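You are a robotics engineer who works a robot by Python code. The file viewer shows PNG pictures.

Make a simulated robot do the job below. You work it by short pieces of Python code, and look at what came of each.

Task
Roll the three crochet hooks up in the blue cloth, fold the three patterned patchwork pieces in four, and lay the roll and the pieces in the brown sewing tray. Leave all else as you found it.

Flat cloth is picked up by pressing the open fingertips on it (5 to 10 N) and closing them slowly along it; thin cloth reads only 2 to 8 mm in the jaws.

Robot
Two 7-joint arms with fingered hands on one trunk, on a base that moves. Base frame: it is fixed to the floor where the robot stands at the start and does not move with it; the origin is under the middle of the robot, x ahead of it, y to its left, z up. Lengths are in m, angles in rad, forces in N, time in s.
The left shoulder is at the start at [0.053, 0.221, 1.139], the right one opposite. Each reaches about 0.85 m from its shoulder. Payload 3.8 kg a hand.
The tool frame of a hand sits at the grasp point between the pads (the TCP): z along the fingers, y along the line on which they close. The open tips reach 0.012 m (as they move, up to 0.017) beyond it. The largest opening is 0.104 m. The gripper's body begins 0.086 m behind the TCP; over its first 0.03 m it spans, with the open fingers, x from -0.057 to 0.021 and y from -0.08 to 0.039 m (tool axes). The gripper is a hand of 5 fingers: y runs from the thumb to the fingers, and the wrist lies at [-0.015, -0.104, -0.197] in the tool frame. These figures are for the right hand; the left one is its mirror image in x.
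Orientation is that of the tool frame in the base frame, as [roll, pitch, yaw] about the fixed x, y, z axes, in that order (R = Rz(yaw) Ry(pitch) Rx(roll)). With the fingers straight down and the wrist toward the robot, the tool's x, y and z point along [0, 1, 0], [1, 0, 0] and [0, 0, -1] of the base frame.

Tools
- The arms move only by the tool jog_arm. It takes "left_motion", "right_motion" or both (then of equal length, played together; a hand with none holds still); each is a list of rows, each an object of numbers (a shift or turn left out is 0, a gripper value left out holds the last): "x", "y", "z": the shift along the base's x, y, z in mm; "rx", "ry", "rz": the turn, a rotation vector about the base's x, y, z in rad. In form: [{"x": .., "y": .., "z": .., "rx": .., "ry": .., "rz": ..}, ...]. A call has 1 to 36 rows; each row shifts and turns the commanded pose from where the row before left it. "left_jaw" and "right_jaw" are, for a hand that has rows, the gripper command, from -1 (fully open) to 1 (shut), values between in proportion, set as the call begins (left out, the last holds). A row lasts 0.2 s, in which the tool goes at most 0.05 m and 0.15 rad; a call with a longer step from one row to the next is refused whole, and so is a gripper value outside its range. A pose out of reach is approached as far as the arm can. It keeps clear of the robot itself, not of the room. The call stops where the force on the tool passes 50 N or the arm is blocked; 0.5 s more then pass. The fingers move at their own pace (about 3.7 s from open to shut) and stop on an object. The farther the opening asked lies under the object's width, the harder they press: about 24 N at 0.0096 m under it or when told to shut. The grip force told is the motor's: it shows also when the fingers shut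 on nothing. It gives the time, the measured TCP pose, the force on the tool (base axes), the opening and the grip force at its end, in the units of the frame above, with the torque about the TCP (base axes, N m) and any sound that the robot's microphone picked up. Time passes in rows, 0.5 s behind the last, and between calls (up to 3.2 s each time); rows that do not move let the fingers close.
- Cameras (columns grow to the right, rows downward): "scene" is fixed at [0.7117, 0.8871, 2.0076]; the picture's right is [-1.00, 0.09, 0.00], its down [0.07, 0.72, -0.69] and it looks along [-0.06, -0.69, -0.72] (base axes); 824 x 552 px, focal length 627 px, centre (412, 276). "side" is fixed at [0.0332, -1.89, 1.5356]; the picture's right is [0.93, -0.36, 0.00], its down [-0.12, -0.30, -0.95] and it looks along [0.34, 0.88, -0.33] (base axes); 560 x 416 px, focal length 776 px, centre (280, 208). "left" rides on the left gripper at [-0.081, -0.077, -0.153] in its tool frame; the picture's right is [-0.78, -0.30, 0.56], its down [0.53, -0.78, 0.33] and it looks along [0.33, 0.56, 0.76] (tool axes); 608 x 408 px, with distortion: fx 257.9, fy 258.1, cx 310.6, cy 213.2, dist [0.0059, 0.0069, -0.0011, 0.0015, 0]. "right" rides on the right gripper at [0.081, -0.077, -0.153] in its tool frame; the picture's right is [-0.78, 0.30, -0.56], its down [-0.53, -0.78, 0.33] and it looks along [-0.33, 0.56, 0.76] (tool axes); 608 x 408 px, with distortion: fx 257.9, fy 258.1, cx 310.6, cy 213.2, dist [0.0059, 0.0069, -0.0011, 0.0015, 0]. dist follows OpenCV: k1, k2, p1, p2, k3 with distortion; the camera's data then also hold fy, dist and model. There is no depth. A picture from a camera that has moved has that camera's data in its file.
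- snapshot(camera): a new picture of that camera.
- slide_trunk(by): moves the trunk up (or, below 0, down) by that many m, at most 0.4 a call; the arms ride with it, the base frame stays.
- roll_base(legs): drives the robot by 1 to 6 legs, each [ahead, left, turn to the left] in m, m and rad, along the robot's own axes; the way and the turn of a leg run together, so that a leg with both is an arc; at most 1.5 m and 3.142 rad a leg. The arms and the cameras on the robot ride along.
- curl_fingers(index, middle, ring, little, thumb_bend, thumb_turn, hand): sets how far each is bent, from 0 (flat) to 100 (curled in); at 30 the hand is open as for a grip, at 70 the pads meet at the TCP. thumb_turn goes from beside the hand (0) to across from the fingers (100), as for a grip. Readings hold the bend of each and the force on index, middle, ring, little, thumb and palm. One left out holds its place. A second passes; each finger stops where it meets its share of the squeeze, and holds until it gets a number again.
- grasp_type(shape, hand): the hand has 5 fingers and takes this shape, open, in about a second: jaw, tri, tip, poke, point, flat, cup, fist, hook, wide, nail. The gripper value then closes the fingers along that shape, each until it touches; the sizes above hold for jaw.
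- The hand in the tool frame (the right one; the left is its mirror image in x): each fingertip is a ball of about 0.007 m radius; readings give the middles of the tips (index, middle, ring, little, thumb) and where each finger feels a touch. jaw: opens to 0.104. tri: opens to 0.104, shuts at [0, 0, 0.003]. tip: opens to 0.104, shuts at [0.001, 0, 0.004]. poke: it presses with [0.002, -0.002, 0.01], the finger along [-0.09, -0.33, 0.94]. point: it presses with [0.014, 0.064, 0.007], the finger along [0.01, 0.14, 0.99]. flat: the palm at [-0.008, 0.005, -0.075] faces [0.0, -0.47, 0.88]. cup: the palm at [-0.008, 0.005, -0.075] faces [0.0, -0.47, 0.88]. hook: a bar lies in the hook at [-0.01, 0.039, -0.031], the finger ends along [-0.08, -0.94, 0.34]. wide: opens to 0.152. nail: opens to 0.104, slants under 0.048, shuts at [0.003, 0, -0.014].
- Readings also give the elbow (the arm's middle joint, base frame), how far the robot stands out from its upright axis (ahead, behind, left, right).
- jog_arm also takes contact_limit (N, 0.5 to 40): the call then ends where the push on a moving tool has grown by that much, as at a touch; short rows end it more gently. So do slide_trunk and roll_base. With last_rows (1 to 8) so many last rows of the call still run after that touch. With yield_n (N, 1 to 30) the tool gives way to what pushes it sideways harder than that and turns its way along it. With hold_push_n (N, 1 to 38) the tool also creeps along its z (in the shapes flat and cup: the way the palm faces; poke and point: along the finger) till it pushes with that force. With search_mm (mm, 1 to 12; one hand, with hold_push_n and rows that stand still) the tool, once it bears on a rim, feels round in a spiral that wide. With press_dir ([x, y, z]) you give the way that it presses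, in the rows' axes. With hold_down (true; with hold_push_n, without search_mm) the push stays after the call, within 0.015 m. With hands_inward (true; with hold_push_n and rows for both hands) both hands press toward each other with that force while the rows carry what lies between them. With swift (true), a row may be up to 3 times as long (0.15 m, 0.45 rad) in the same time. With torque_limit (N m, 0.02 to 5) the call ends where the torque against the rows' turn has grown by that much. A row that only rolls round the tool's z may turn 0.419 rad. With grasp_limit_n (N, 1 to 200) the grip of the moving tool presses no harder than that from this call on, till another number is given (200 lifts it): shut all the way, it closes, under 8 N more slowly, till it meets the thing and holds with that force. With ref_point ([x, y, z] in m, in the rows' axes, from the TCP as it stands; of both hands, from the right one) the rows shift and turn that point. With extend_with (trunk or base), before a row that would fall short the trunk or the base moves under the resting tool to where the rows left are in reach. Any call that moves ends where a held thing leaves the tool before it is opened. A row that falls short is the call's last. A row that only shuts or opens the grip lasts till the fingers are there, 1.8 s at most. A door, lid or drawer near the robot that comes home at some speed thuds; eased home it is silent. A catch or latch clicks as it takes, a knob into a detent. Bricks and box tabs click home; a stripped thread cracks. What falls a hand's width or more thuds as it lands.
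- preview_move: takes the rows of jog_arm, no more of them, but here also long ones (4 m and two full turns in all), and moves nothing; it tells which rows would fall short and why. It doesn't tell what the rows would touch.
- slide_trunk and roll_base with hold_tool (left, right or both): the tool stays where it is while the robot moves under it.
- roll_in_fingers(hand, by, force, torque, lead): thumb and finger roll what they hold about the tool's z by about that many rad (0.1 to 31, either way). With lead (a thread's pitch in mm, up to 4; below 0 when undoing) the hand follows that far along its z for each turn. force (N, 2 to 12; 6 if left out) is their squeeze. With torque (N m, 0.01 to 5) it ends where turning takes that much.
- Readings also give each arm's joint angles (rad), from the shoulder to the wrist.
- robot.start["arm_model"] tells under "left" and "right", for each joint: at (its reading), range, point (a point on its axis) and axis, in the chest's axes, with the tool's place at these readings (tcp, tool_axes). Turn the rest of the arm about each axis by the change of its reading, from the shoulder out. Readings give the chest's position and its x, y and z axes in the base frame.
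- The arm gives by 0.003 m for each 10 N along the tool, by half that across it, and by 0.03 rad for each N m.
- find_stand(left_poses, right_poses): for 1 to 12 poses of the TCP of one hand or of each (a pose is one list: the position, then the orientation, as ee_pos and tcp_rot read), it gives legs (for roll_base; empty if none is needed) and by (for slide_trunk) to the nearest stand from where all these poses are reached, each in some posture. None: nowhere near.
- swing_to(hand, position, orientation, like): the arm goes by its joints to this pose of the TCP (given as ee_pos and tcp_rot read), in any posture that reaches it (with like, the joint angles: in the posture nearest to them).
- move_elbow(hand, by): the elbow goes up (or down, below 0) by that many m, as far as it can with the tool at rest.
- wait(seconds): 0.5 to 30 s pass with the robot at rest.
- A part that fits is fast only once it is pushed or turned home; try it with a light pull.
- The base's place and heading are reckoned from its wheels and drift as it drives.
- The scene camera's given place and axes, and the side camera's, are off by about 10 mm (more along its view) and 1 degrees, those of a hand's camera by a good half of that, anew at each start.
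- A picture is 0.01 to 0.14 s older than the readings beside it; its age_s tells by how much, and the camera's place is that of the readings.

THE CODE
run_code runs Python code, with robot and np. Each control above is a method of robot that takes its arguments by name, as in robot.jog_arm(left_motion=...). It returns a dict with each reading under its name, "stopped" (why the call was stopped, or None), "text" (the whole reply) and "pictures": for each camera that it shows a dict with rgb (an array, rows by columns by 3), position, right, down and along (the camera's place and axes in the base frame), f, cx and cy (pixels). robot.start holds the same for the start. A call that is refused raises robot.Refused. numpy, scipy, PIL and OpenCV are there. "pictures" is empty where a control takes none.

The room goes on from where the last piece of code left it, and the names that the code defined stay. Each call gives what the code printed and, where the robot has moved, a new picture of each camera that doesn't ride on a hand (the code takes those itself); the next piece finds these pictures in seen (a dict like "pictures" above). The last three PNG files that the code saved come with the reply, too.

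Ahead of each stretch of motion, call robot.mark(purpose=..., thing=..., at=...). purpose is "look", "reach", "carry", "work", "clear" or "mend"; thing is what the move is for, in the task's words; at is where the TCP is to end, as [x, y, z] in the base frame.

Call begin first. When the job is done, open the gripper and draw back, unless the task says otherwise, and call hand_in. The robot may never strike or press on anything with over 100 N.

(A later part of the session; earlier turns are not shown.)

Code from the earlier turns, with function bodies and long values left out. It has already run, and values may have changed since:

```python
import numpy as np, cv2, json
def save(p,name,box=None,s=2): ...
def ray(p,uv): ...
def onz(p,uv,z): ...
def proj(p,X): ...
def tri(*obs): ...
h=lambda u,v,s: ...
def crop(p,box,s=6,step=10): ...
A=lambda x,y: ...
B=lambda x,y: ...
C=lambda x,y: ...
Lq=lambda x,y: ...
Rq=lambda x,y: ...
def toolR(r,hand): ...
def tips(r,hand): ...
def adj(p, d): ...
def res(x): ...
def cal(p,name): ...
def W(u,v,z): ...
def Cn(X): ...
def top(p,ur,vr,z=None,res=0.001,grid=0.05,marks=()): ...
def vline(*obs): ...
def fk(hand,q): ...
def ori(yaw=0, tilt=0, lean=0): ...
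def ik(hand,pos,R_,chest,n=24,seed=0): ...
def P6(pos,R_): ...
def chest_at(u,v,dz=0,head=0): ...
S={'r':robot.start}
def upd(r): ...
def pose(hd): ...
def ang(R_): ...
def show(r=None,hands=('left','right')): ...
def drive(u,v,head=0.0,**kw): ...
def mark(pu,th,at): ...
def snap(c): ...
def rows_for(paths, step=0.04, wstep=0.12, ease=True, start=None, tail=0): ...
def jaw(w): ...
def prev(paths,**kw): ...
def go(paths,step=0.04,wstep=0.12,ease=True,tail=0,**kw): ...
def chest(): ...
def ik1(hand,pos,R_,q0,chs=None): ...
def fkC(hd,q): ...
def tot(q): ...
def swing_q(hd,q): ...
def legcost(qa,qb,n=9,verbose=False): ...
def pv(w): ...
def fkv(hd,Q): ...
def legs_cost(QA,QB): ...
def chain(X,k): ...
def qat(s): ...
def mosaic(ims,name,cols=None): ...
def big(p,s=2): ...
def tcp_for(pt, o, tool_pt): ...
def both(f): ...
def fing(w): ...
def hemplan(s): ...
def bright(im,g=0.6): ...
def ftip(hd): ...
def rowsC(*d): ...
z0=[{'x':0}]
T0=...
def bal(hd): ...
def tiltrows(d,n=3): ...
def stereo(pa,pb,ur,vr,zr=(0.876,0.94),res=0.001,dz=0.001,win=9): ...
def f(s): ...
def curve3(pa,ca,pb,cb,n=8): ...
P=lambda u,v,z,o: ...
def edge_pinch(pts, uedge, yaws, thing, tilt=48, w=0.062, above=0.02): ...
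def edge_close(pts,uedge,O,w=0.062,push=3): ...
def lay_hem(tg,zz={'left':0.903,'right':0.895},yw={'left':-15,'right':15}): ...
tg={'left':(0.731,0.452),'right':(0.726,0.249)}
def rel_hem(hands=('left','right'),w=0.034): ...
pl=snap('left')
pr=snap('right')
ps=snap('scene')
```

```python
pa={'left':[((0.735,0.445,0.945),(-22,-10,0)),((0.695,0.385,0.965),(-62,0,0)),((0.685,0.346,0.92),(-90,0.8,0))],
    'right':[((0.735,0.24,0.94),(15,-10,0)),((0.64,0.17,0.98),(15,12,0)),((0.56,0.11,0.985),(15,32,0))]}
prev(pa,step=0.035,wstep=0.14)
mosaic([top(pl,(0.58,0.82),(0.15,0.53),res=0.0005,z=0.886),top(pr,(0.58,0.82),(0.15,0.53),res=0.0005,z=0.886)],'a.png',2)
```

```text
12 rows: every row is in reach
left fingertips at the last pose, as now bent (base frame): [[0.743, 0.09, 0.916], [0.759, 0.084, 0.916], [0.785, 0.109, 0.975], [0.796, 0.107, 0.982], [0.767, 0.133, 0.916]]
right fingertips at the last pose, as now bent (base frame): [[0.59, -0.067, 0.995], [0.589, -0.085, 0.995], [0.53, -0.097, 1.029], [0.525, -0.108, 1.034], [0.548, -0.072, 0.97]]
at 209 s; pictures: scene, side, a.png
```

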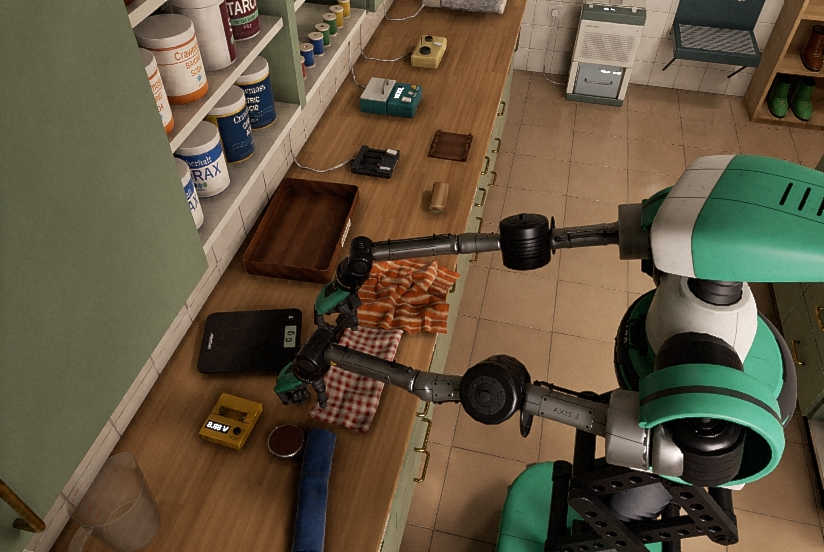

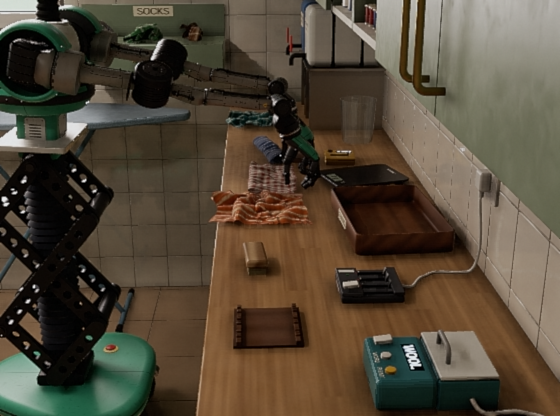

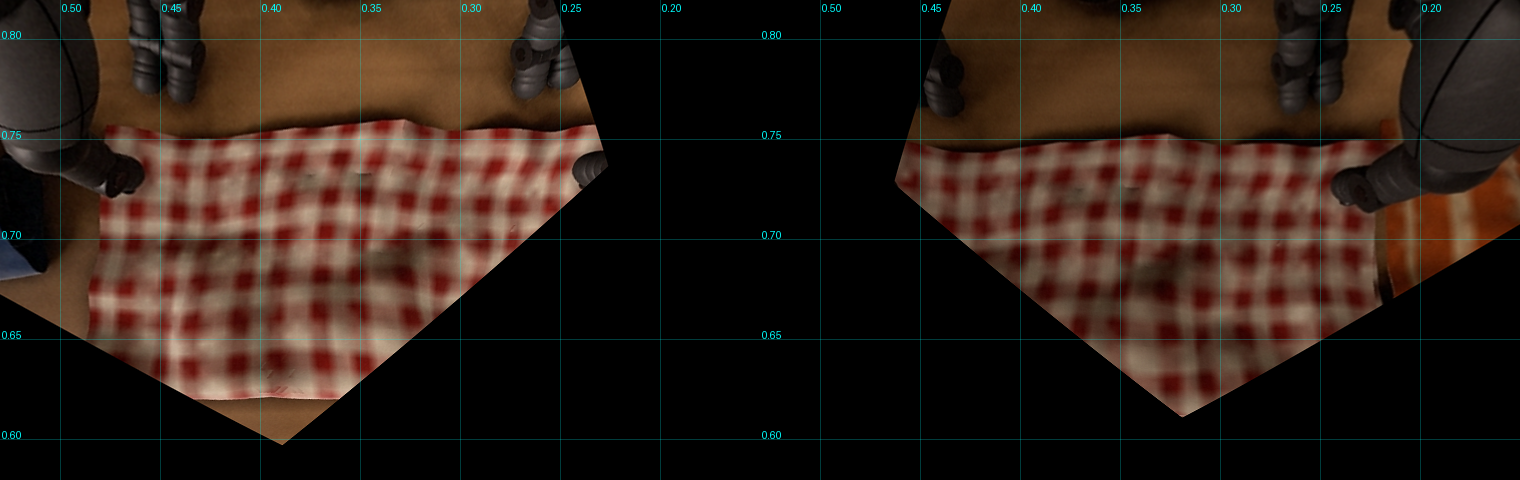

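```python
pa['left'][-1]=((0.684,0.351,0.918),(-90,0.8,0))
mark('reach','red checked patchwork piece',(0.684,0.351,0.90))
go(pa,step=0.035,wstep=0.14,left_jaw=jaw(0.06),right_jaw=jaw(0.062));show()
r=S['r'];T0['left']=toolR(r,'left').T@np.array(r['left_torque']);print(T0,r['left_fingertips'])
pl=snap('left');pr=snap('right');ps=snap('scene')
mosaic([big(pl,1.3),big(pr,1.3)],'a.png',2)
mosaic([top(pl,(0.58,0.82),(0.15,0.53),res=0.0005,z=0.886),top(ps,(0.58,0.82),(0.15,0.53),res=0.0005,z=0.886)],'b.png',2)
```

```text
t 211.7 stopped: None base [0.076 0.349] 0.0
  left [0.6844, 0.3511, 0.9179] yaw/tilt/lean [-90.1   1.    0.6] F [ 0.2 -0.3 -0.4] open 0.0589 grip 0.0 ff [0.0, 0.1, 0.1, 0.1, 0.0, 0.0] elb [0.38 0.54 1.16] q [ 1.23 -0.05 -0.67  0.42  1.24 -1.34 -1.37]
  right [0.5614, 0.1108, 0.9851] yaw/tilt/lean [15.  31.8  0. ] F [-0.1  0.5 -0.6] open 0.061 grip 0.1 ff [0.0, 0.1, 0.0, 0.0, 0.0, 0.0] elb [ 0.15 -0.16  1.21] q [ 0.62  1.46 -1.04  2.25 -0.16 -0.52  1.54]
{'left': array([ 0.006, -0.045,  0.029]), 'right': array([-0.029,  0.013, -0.009])} [[-0.0091, 0.0378, 0.0045], [0.0081, 0.0374, 0.0039], [0.0252, -0.0072, -0.0543], [0.0358, -0.007, -0.0625], [0.0008, -0.038, 0.0029]]
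at 212 s; pictures: scene, side, a.png, b.png
```

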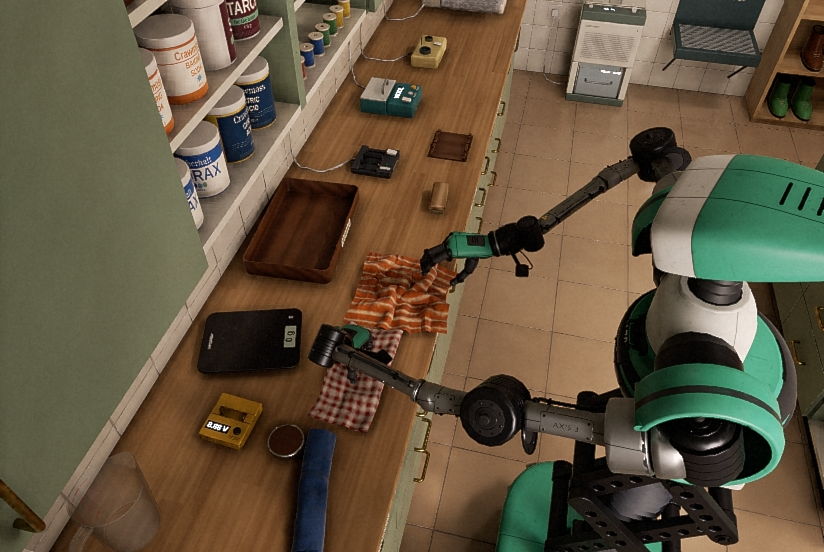

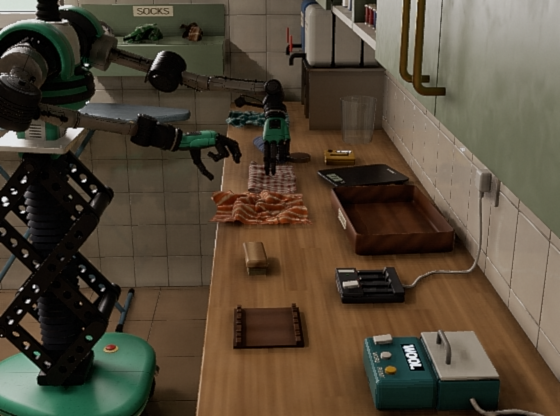

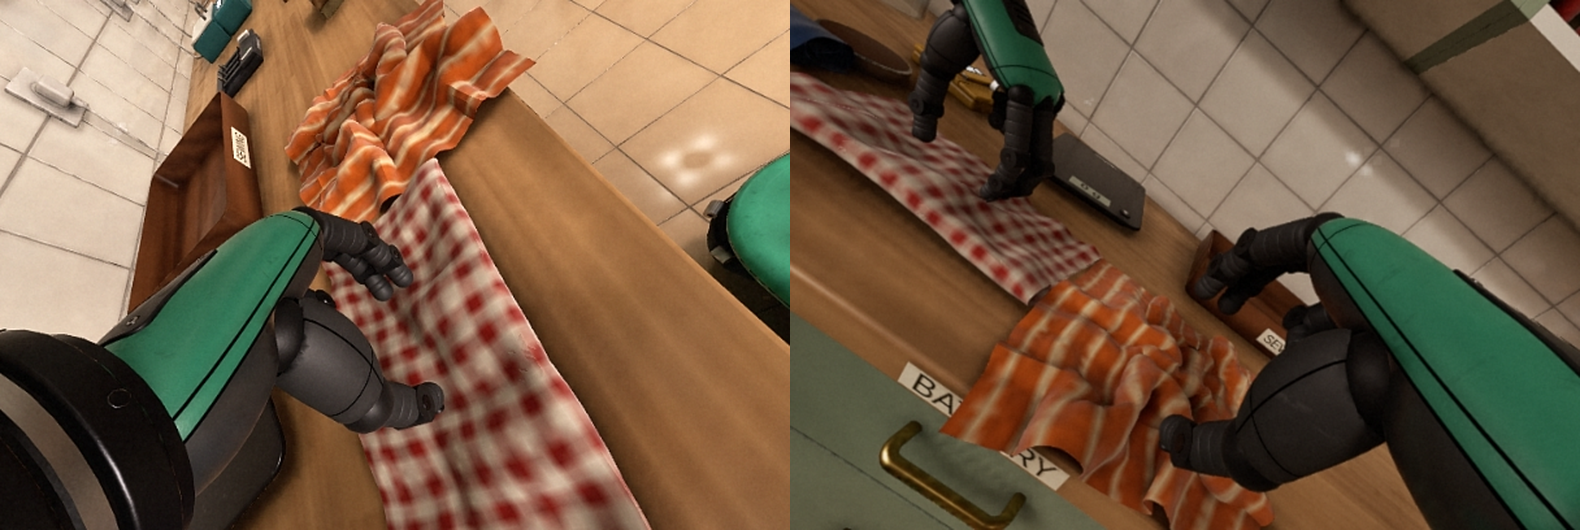

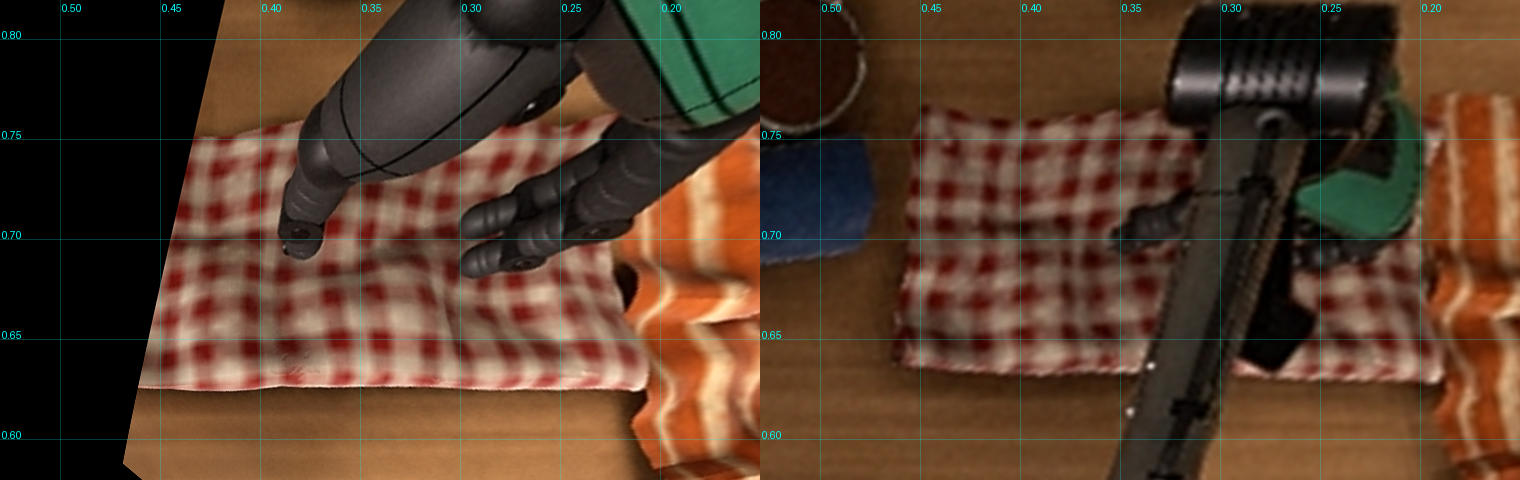

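```python
prev({'left':[((0.68,0.35,0.96),(-90,0,0)),((0.665,0.35,1.01),(-70,5,0)),((0.675,0.35,1.015),(-30,15,0)),((0.70,0.35,1.0),(0,25,0)),((0.64,0.35,0.96),(0,35,0)),((0.57,0.35,0.915),(0,45,0)),((0.535,0.35,0.897),(0,48,0))]})
mark('reach','red checked patchwork piece',(0.684,0.349,0.898))
go({'left':[((0.684,0.349,0.901),(-90,0.8,0))]},step=0.01)
upd(robot.jog_arm(left_motion=z0*5,hold_push_n=8));show(hands=['left']);print(bal('left'),S['r']['left_fingertips'])
```

```text
22 rows: every row is in reach
left fingertips at the last pose, as now bent (base frame): [[0.641, 0.144, 0.921], [0.647, 0.16, 0.921], [0.583, 0.2, 0.928], [0.581, 0.212, 0.932], [0.596, 0.169, 0.866]]
t 213.4 stopped: None base [0.076 0.349] 0.0
  left [0.6818, 0.3502, 0.9002] yaw/tilt/lean [-90.    0.7   0. ] F [ 0.  -0.6 -0.5] open 0.0589 grip 0.0 ff [0.0, 0.1, 0.0, 0.1, 0.0, 0.0] elb [0.38 0.52 1.17] q [ 1.28 -0.11 -0.66  0.24  1.25 -1.3  -1.46]
(np.float64(-0.0226), np.float64(0.5)) [[-0.0091, 0.0378, 0.0045], [0.0081, 0.0374, 0.0039], [0.0252, -0.0072, -0.0543], [0.0358, -0.007, -0.0625], [0.0008, -0.038, 0.0029]]
at 213 s; pictures: scene, side
```

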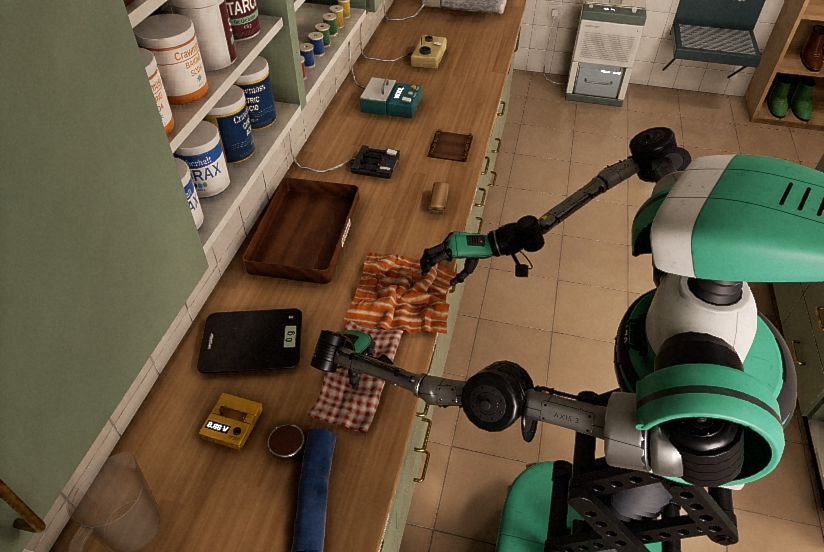

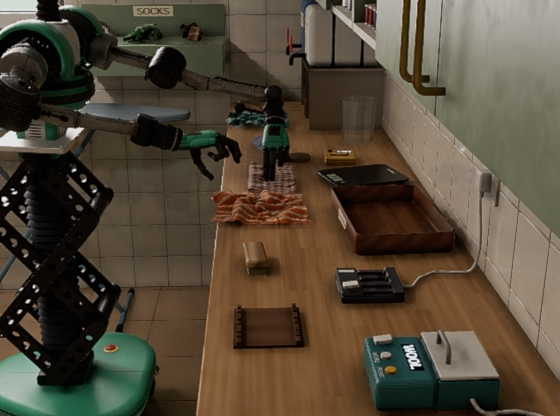

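```python
print(S['r']['text'][:2500])
print([ (j['range']) for j in robot.start['arm_model']['left']['joints']] if 'joints' in robot.start['arm_model']['left'] else robot.start['arm_model']['left'])
```

```text
time_s: 213.4
left_ee_pos: [0.7578, 0.1149, 0.9002]
left_tcp_rot: [3.129, 0.0, -0.324]
left_force: [-0.2, -0.6, -0.5]
left_mean force: [0.11, -0.55, -0.57]
left_torque: [0.03, 0.0, 0.01]
left_opening: 0.0589
left_grasp_force: 0.0
left_shape: tri
left_bend: [47.0, 47.0, 95.0, 96.0, 48.0, 100.0]
left_finger forces: [0.0, 0.1, 0.0, 0.1, 0.0, 0.0]
left_fingertips: [[-0.0091, 0.0378, 0.0045], [0.0081, 0.0374, 0.0039], [0.0252, -0.0072, -0.0543], [0.0358, -0.007, -0.0625], [0.0008, -0.038, 0.0029]]
left_joint angles: [1.276, -0.108, -0.656, 0.236, 1.246, -1.299, -1.463]
left_elbow: [0.5279, 0.3719, 1.1699]
left hand out of reach, approached as far as the arm can: row 2 (row 2: the arm is stretched; short by 0.0 m and 0.0 rad)
right_ee_pos: [0.5675, -0.0742, 0.9849]
right_tcp_rot: [2.588, 0.001, 1.505]
right_force: [0.0, 0.5, -0.6]
right_mean force: [0.08, 0.5, -0.61]
right_torque: [-0.03, -0.07, -0.06]
right_opening: 0.061
right_grasp_force: 0.1
right_shape: tri
right_bend: [46.0, 46.0, 95.0, 96.0, 47.0, 100.0]
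right_finger forces: [0.0, 0.0, 0.0, 0.1, 0.1, 0.0]
right_fingertips: [[0.0092, 0.0381, 0.0044], [-0.0081, 0.0378, 0.0047], [-0.0249, -0.0075, -0.0562], [-0.036, -0.0079, -0.0623], [0.0007, -0.0382, 0.003]]
right_joint angles: [0.618, 1.463, -1.042, 2.244, -0.161, -0.527, 1.536]
right_elbow: [0.0877, -0.1972, 1.206]
left joints allow a turn about the tool's z of: [0.0, 0.0]
trunk travel left (down, up): [-0.319, 0.137]
robot x, y, heading: [0.1827, 0.3066, -0.324]
stands out: [0.66, 0.35, 0.35, 0.58]
chest position: [0.1711, 0.3109, 1.2478]
chest axes: [[0.9467, -0.318, -0.0515], [0.3184, 0.9479, 0.0002], [0.0488, -0.0166, 0.9987]]
{'at': [1.68442, 0.34941, -1.19066, 1.65021, 0.93672, -1.70292, 1.13132], 'range': [[-1.15192, 2.96706], [-0.40143, 2.56563], [-2.56563, 2.56563], [0.03491, 2.51327], [-2.86234, 2.86234], [-2.00713, 2.00713], [-3.00197, 3.00197]], 'point': [[0.0397, 0.1522, 0.0002], [0.0397, 0.2212, 0.0002], [0.1215, 0.2512, 0.0095], [0.3204, 0.2954, 0.0433], [0.3694, 0.2093, 0.0889], [0.4138, 0.0093, 0.177], [0.4533, 0.0093, 0.1387]], 'axis': [[0.0, -1.0, 0.0001], [-0.1136, 0.0001, 0.9935], [-0.9335, -0.3424, -0.1067], [0.2317, -0.3487, -0.9081], [-0.1988, 0.8969, -0.3951], [-0.6298, -0.4258, -0.6496], [-0.7181, 0.0005, 0.6959]], 'slides': [False, False, False, False, False, False, False], 'tcp': [0.5475, -0.0058, -0.0017], 'tool_axes': [[0.0001, 1.0, -0.0006], [0.988, 0.0, 0.1547], [0.1547, -0.0006, -0.988]]}
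at 213 s; pictures: none, as the robot has not moved
```

```python
mark('reach','red checked patchwork piece',(0.684,0.349,0.897))
drive(0.118,0.349,hold_tool='left');show()
r=S['r'];T0['left']=toolR(r,'left').T@np.array(r['left_torque'])
upd(robot.jog_arm(left_motion=z0*5,hold_push_n=8));show(hands=['left']);print(bal('left'),S['r']['left_fingertips'])
pl=snap('left');pr=snap('right');ps=snap('scene')
mosaic([big(pl,1.3),big(pr,1.3)],'a.png',2)
mosaic([top(pl,(0.52,0.82),(0.15,0.53),res=0.0005,z=0.886),top(pr,(0.52,0.82),(0.15,0.53),res=0.0005,z=0.886)],'b.png',2)
```

```text
t 214.1 stopped: None base [0.076 0.349] 0.0
  left [0.6817, 0.3497, 0.9002] yaw/tilt/lean [-90.    0.7   0. ] F [ 0.3 -0.4 -0.3] open 0.0589 grip 0.0 ff [0.0, 0.0, 0.0, 0.0, 0.0, 0.0] elb [0.38 0.51 1.18] q [ 1.31 -0.14 -0.64  0.14  1.25 -1.29 -1.5 ]
  right [0.5616, 0.1106, 0.985] yaw/tilt/lean [14.9 31.7 -0.1] F [ 0.   0.5 -0.5] open 0.061 grip 0.0 ff [0.1, 0.0, 0.0, 0.0, 0.0, 0.1] elb [ 0.15 -0.16  1.21] q [ 0.62  1.46 -1.04  2.25 -0.16 -0.53  1.54]
t 214.7 stopped: None base [0.076 0.349] 0.0
  left [0.681, 0.3495, 0.8961] yaw/tilt/lean [-90.1   0.8   0.1] F [ 0.5 -0.6  2.3] open 0.0589 grip 0.0 ff [0.0, 0.0, 0.0, 0.0, 0.1, 0.1] elb [0.38 0.51 1.18] q [ 1.3  -0.13 -0.64  0.16  1.25 -1.28 -1.5 ]
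(np.float64(0.0276), np.float64(-2.3)) [[-0.0091, 0.0378, 0.0045], [0.0081, 0.0374, 0.0039], [0.0252, -0.0072, -0.0543], [0.0358, -0.007, -0.0625], [0.0008, -0.038, 0.0029]]
at 215 s; pictures: scene, side, a.png, b.png
```

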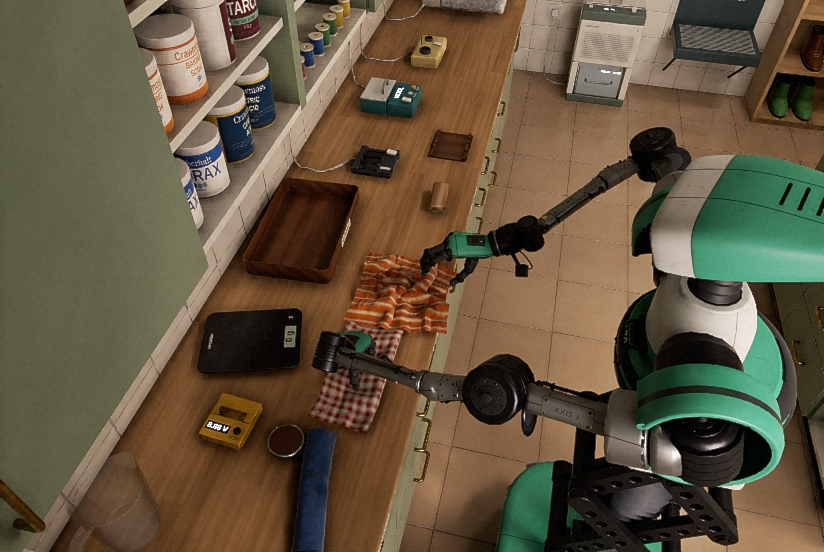

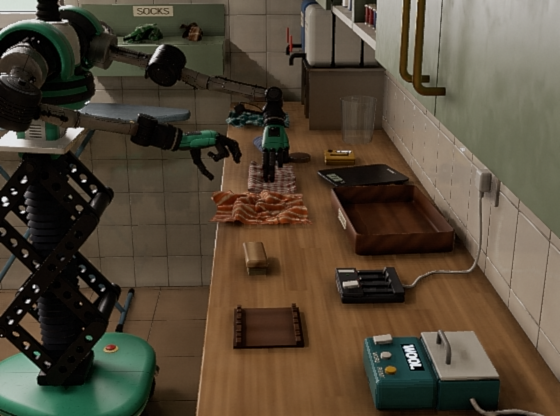

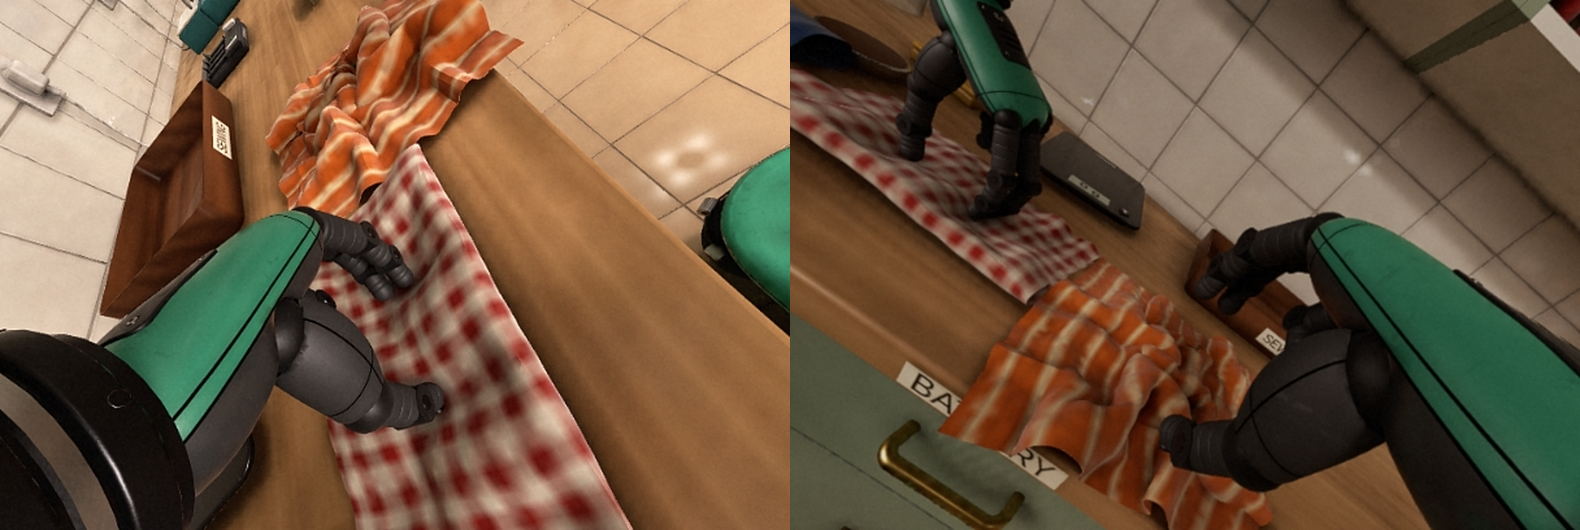

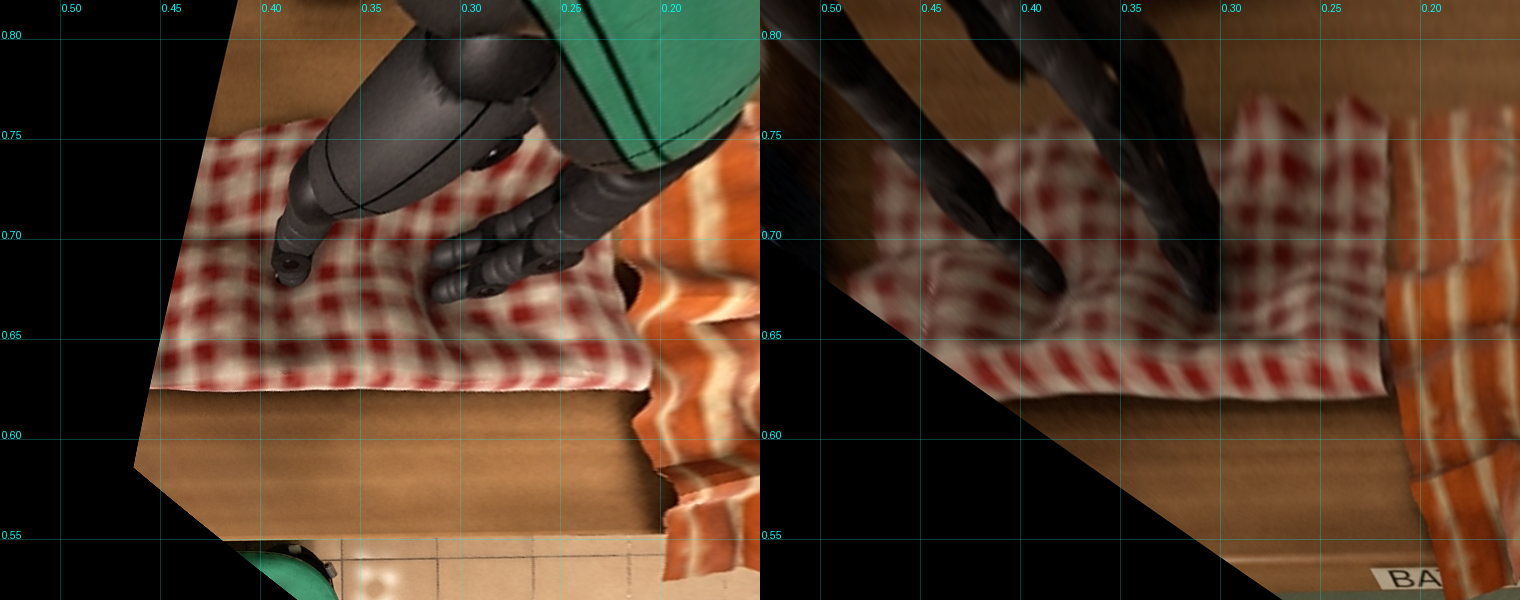

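```python
mark('work','red checked patchwork piece',(0.661,0.351,0.895))
upd(robot.jog_arm(left_motion=rowsC((-6,0,0),(-7,1,0))))
upd(robot.jog_arm(left_motion=rowsC((-7,0,0))+z0*4,hold_push_n=8));show(hands=['left']);print(bal('left'),S['r']['left_fingertips'],[l for l in S['r']['text'].split('\n') if 'reach' in l])
pl=snap('left');pr=snap('right');ps=snap('scene')
mosaic([big(pl,1.3),big(pr,1.3)],'a.png',2)
mosaic([top(pl,(0.52,0.82),(0.15,0.53),res=0.0005,z=0.886),top(ps,(0.52,0.82),(0.15,0.53),res=0.0005,z=0.886)],'b.png',2)
```

```text
t 217.2 stopped: None base [0.076 0.349] 0.0
  left [0.6628, 0.3504, 0.8955] yaw/tilt/lean [-90.1   0.8   0.4] F [2.6 0.2 8.8] open 0.0597 grip 0.2 ff [0.1, 0.0, 0.1, 0.0, 0.0, 0.1] elb [0.37 0.56 1.11] q [ 1.08  0.04 -0.68  0.68  1.21 -1.34 -1.27]
(np.float64(0.0104), np.float64(-8.8)) [[-0.0091, 0.0378, 0.0045], [0.0094, 0.0369, 0.0038], [0.0252, -0.0072, -0.0543], [0.0358, -0.007, -0.0625], [0.0002, -0.039, 0.0027]] []
at 217 s; pictures: scene, side, a.png, b.png
```

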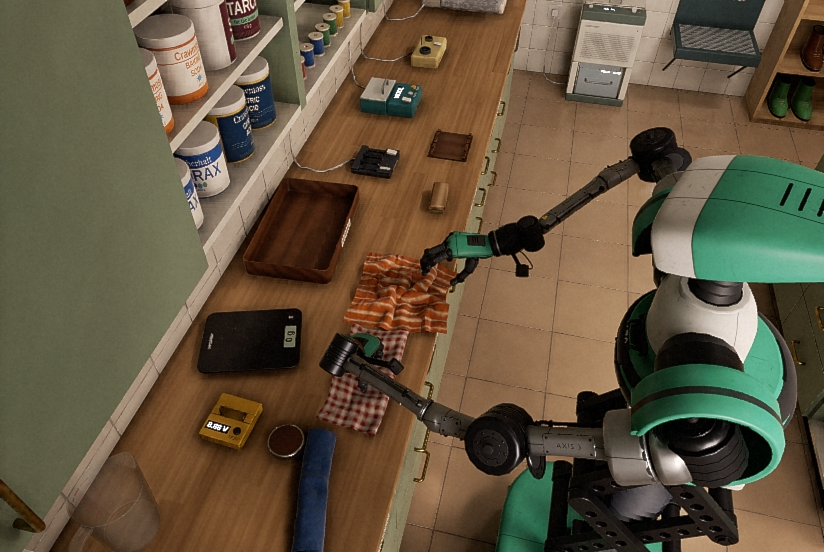

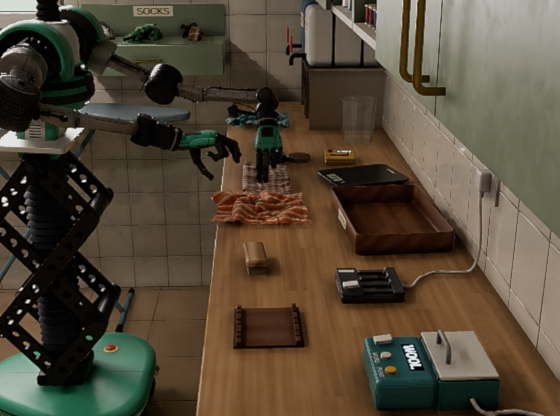

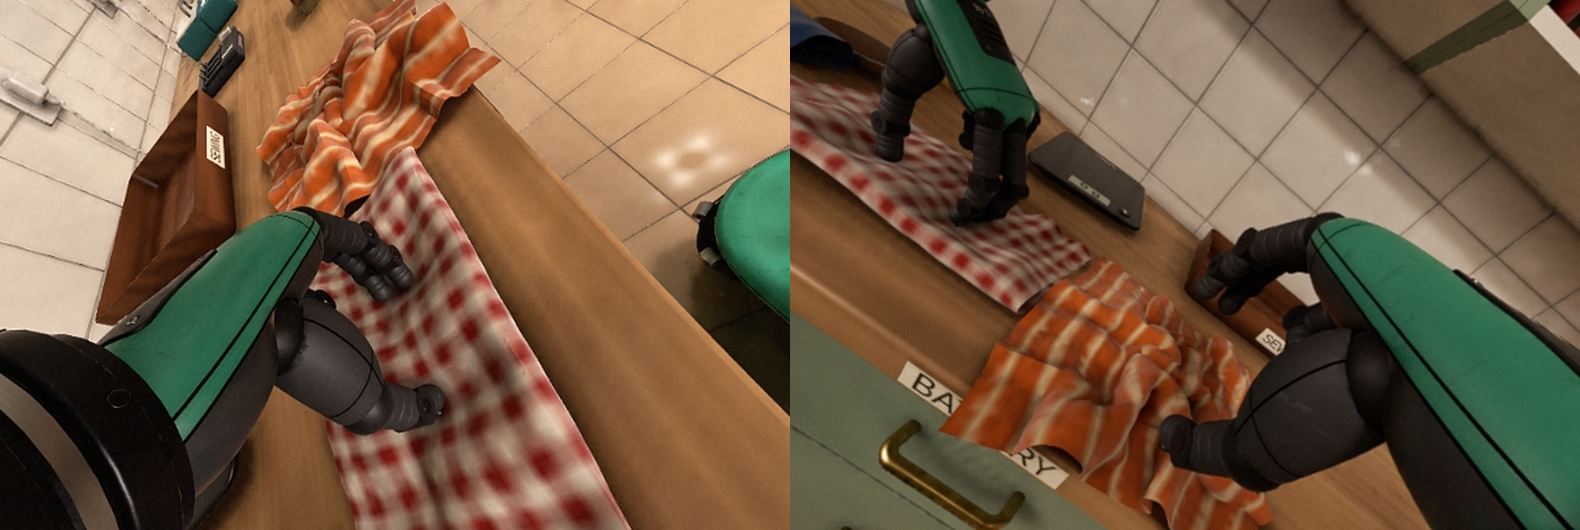

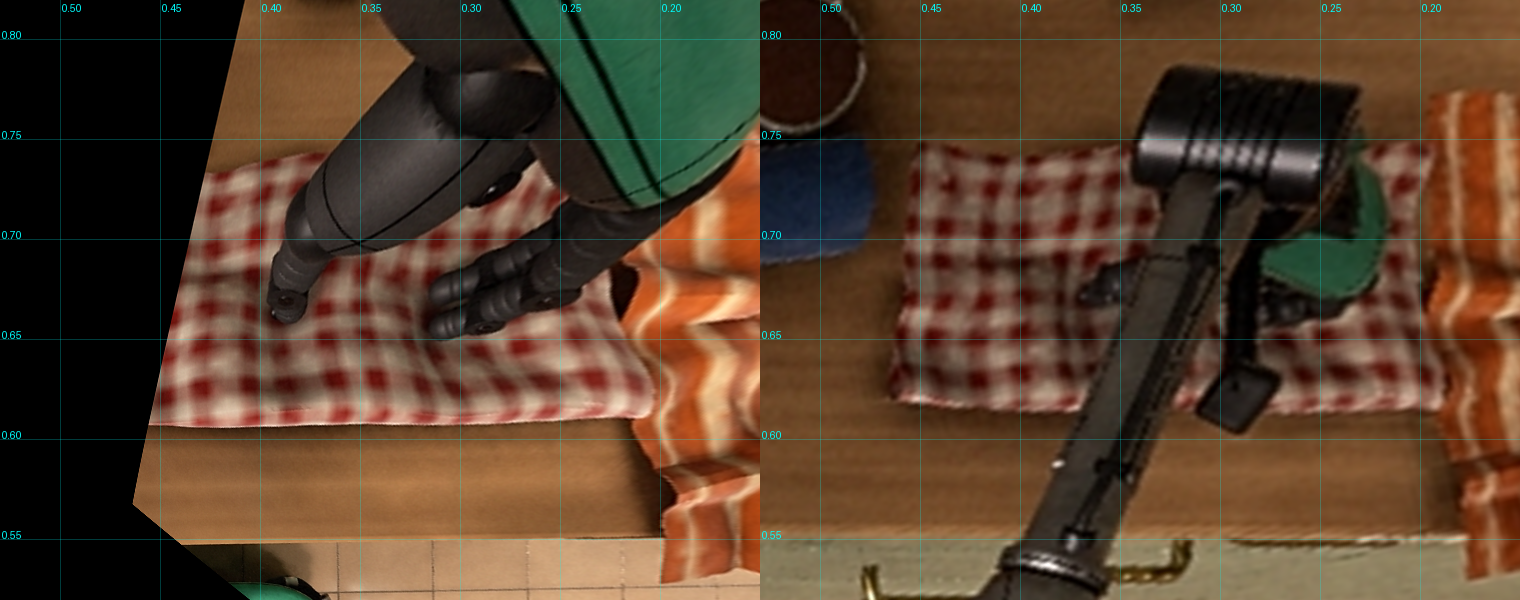

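```python
mark('work','red checked patchwork piece',(0.663,0.350,0.896))
upd(robot.jog_arm(left_motion=z0*12,left_jaw=1,hold_push_n=8,grasp_limit_n=15));show(hands=['left']);print(bal('left'),S['r']['left_fingertips'])
pl=snap('left');pr=snap('right');ps=snap('scene')
mosaic([big(pl,1.3),big(pr,1.3)],'a.png',2)
mosaic([top(pl,(0.52,0.82),(0.15,0.53),res=0.0005,z=0.886),top(ps,(0.52,0.82),(0.15,0.53),res=0.0005,z=0.886)],'b.png',2)
```

```text
t 222.7 stopped: None base [0.076 0.349] 0.0
  left [0.6614, 0.3493, 0.8964] yaw/tilt/lean [-90.1   0.6   0.2] F [-1.  -1.2  8.5] open 0.0 grip 14.9 ff [0.1, 0.0, 0.1, 0.0, 0.6, 0.0] elb [0.37 0.56 1.11] q [ 1.08  0.03 -0.68  0.67  1.21 -1.35 -1.27]
(np.float64(-0.0089), np.float64(-8.5)) [[-0.0102, -0.0011, 0.0032], [0.0077, -0.0002, 0.0042], [0.025, -0.0048, -0.0669], [0.0366, -0.0056, -0.0706], [0.0014, -0.0136, 0.0042]]
at 223 s; pictures: scene, side, a.png, b.png
```

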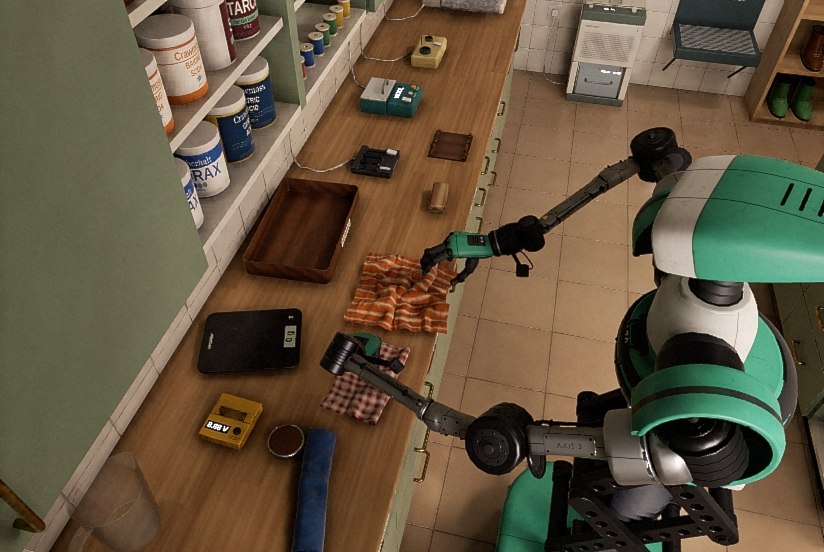

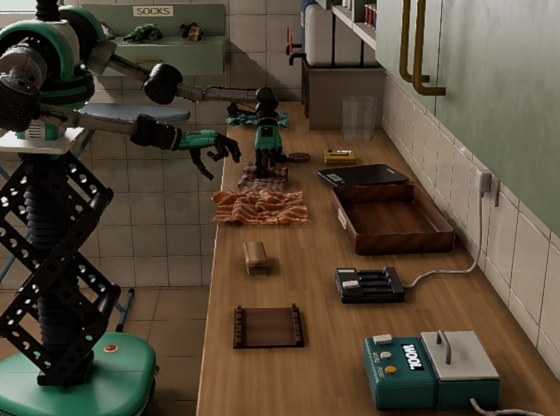

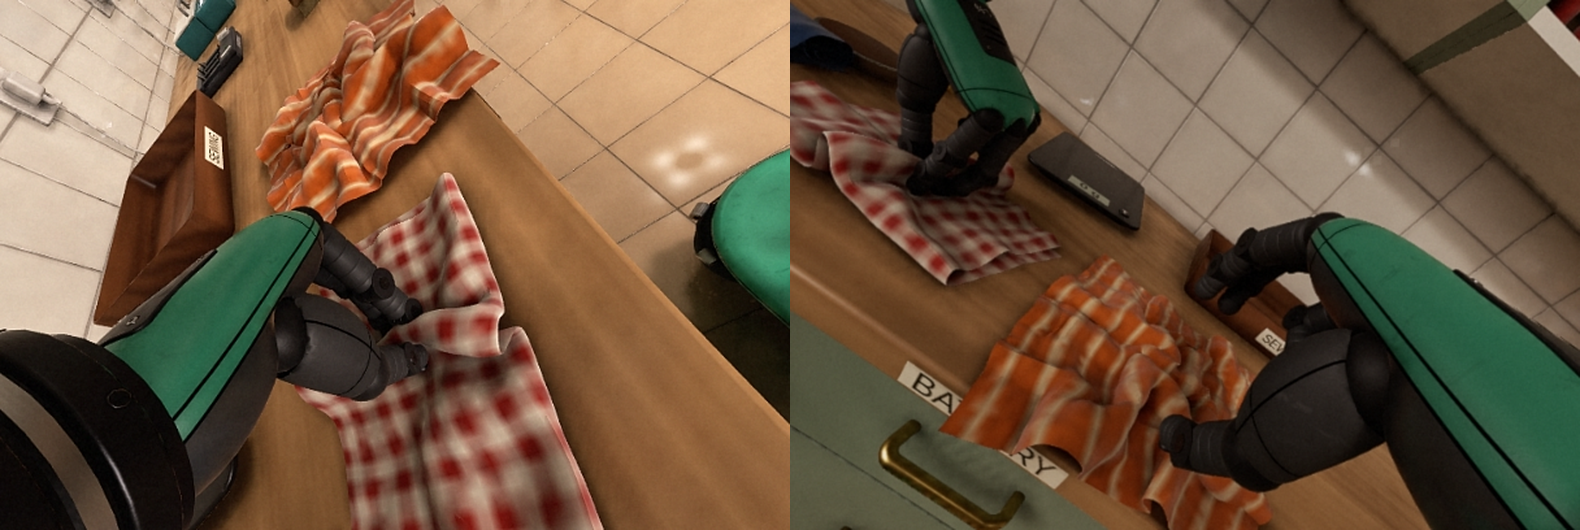

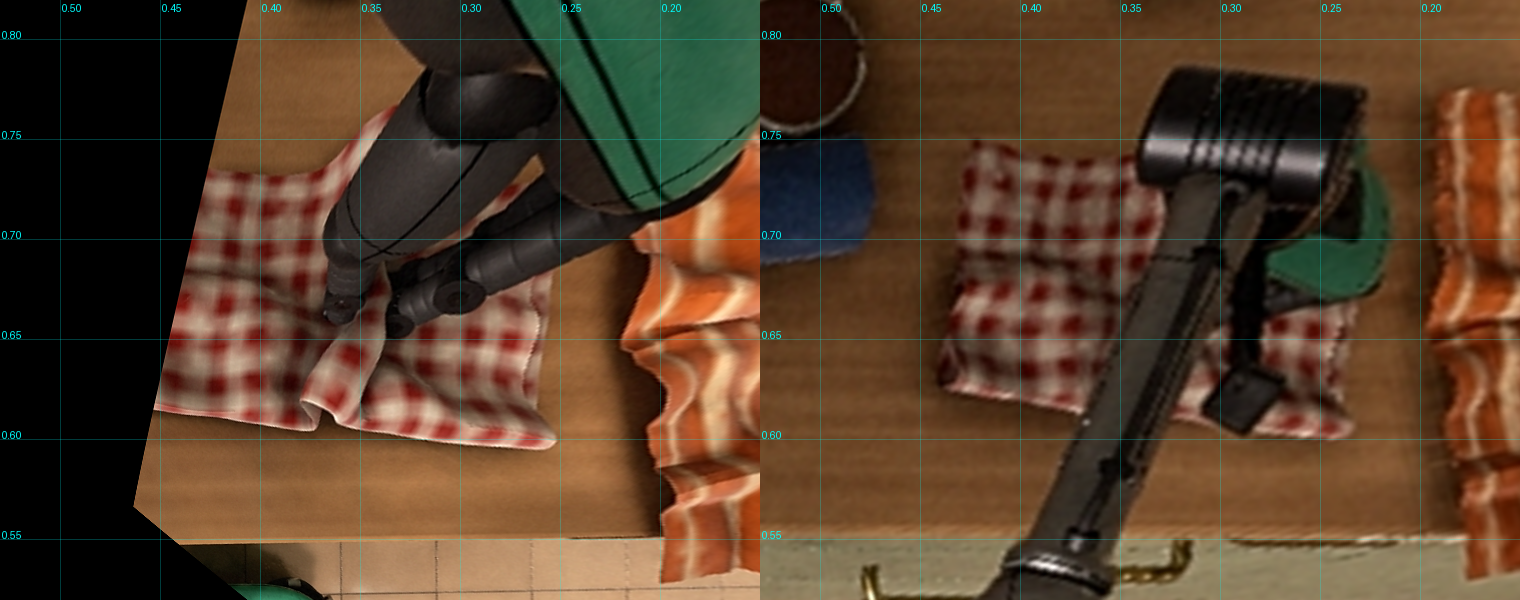

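```python
mark('work','red checked patchwork piece',(0.69,0.35,1.02))
go({'left':[((0.661,0.349,0.94),(-90,0.6,0)),((0.661,0.349,1.0),(-82,2,0)),((0.672,0.35,1.022),(-45,8,0)),((0.69,0.35,1.02),(-5,15,0))]},step=0.025,wstep=0.13);show(hands=['left']);print(S['r']['left_fingertips'])
pl=snap('left');pr=snap('right');ps=snap('side')
mosaic([big(pl,1.3),big(pr,1.3),bright(crop(ps,(220,100,320,200),6,20),0.7),bright(crop(snap('scene'),(300,280,420,400),5,20),0.7)],'a.png',2)
```

```text
t 226.4 stopped: None base [0.076 0.349] 0.0
  left [0.6907, 0.3521, 1.0155] yaw/tilt/lean [-5.  15.3 -0.1] F [ 0.2 -0.6 -0.5] open 0.0 grip 15.3 ff [0.0, 0.0, 0.0, 0.0, 0.1, 0.0] elb [0.33 0.61 1.06] q [ 0.88  0.2  -0.81  1.57  0.13 -1.32  0.75]
[[-0.0086, -0.0002, 0.0032], [0.0096, 0.0007, 0.0043], [0.025, -0.0048, -0.0669], [0.0366, -0.0056, -0.0706], [0.0022, -0.0135, 0.0038]]
at 227 s; pictures: scene, side, a.png
```

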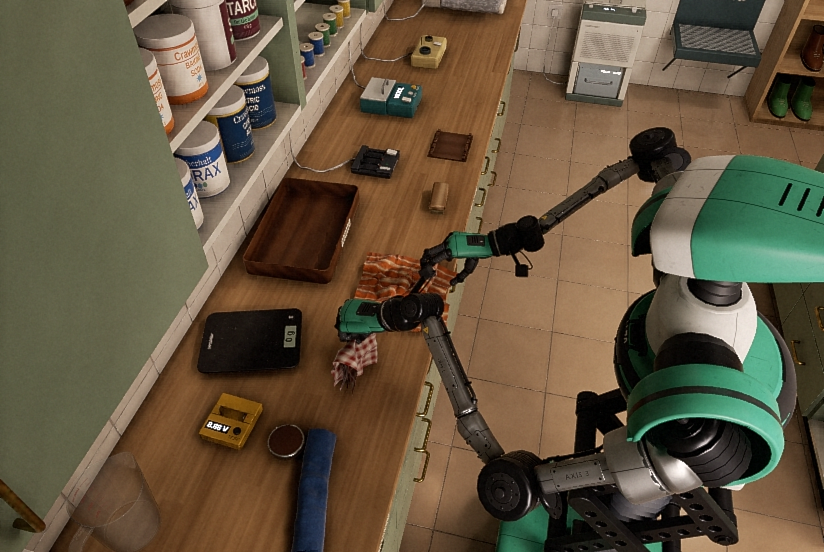

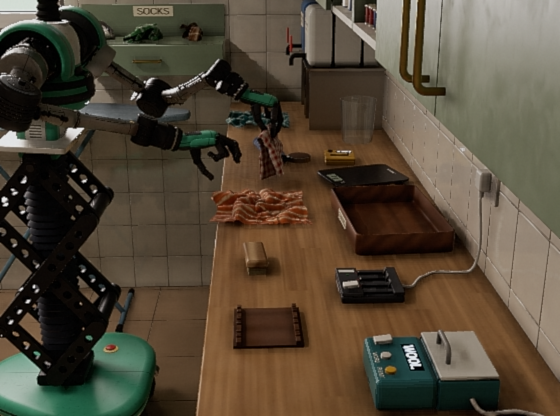

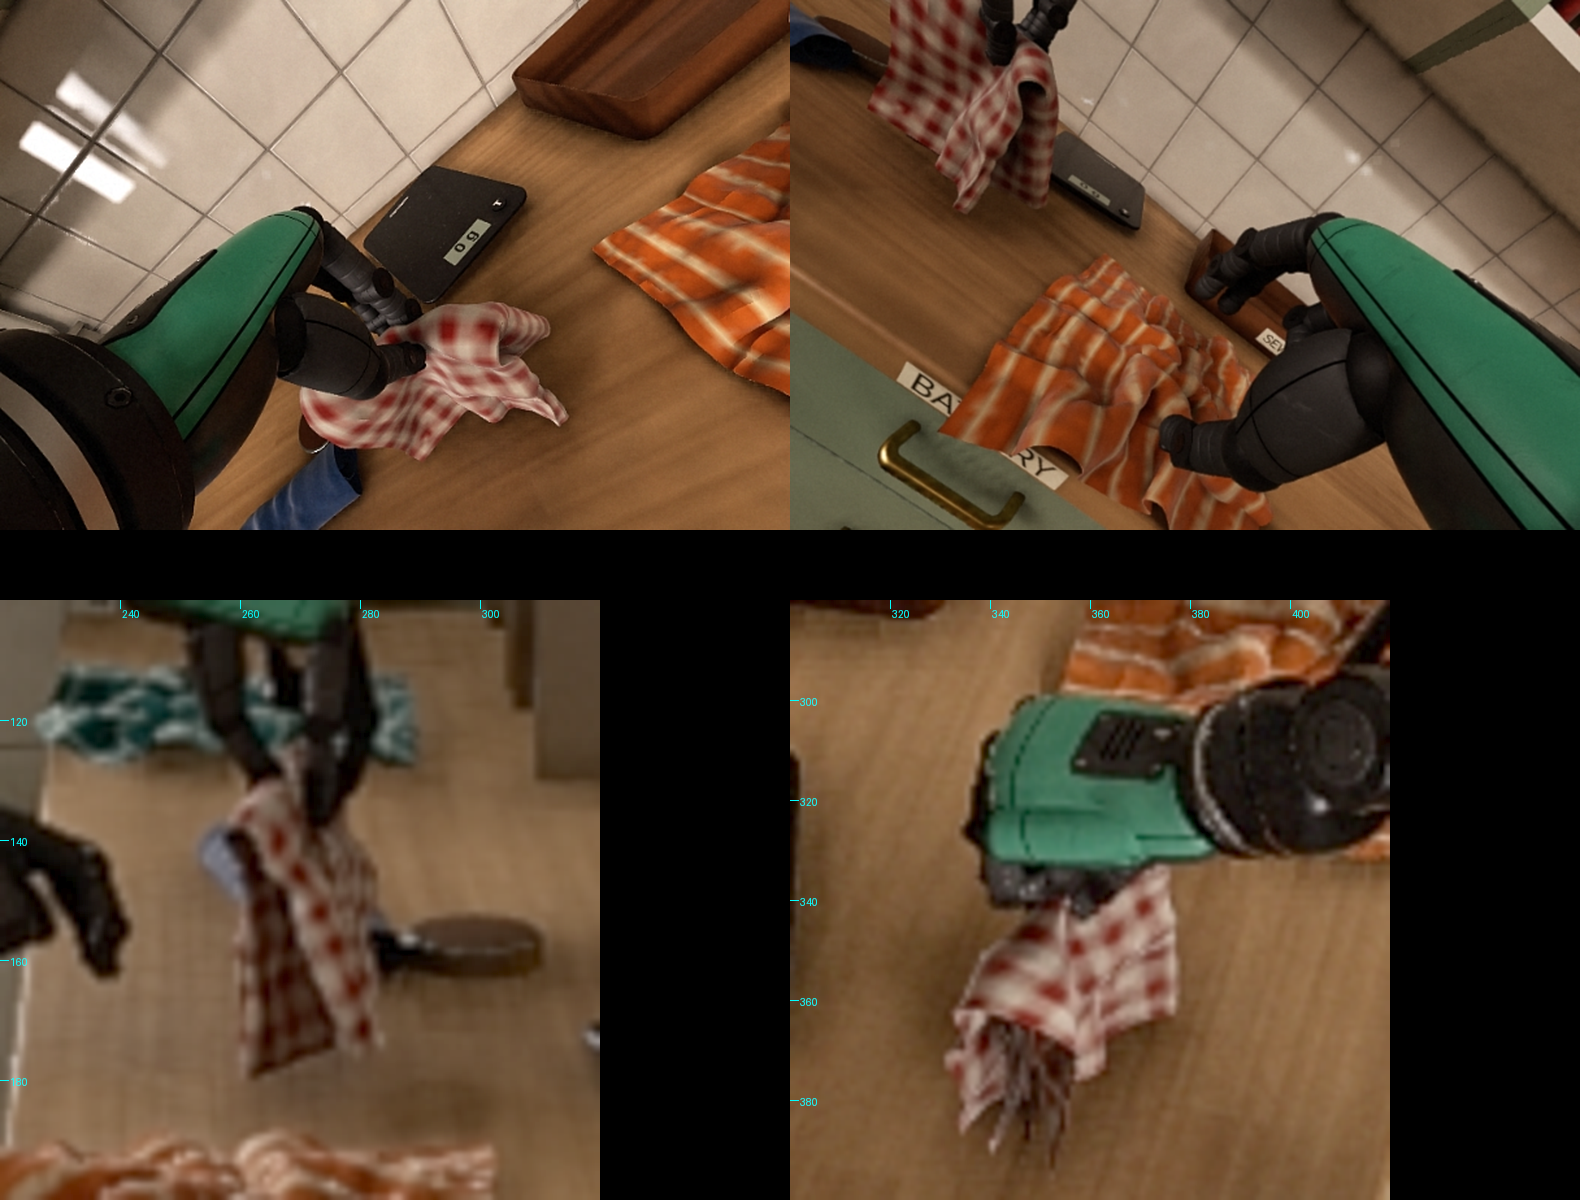

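```python
mark('work','red checked patchwork piece',(0.541,0.35,0.90))
go({'left':[((0.70,0.35,0.998),(-2,24,0)),((0.66,0.35,0.968),(0,35,0)),((0.60,0.35,0.928),(0,44,0)),((0.56,0.35,0.909),(0,47,0)),((0.541,0.35,0.901),(0,48,0))]},step=0.02,wstep=0.1);show(hands=['left'])
pl=snap('left');pr=snap('right');ps=snap('scene')
mosaic([big(pl,1.3),big(pr,1.3),bright(crop(snap('side'),(190,130,290,230),6,20),0.7),top(ps,(0.48,0.78),(0.18,0.50),res=0.0005,z=0.886)],'a.png',2)
```

```text
t 229.7 stopped: None base [0.076 0.349] 0.0
  left [0.54, 0.3492, 0.9008] yaw/tilt/lean [-0.2 47.8 -0.1] F [ 0.9 -0.2  0.3] open 0.0 grip 15.5 ff [0.0, 0.0, 0.1, 0.1, 0.0, 0.1] elb [0.19 0.66 0.98] q [ 0.32  0.42 -1.17  1.87 -1.06 -1.18  1.52]
at 230 s; pictures: scene, side, a.png
```

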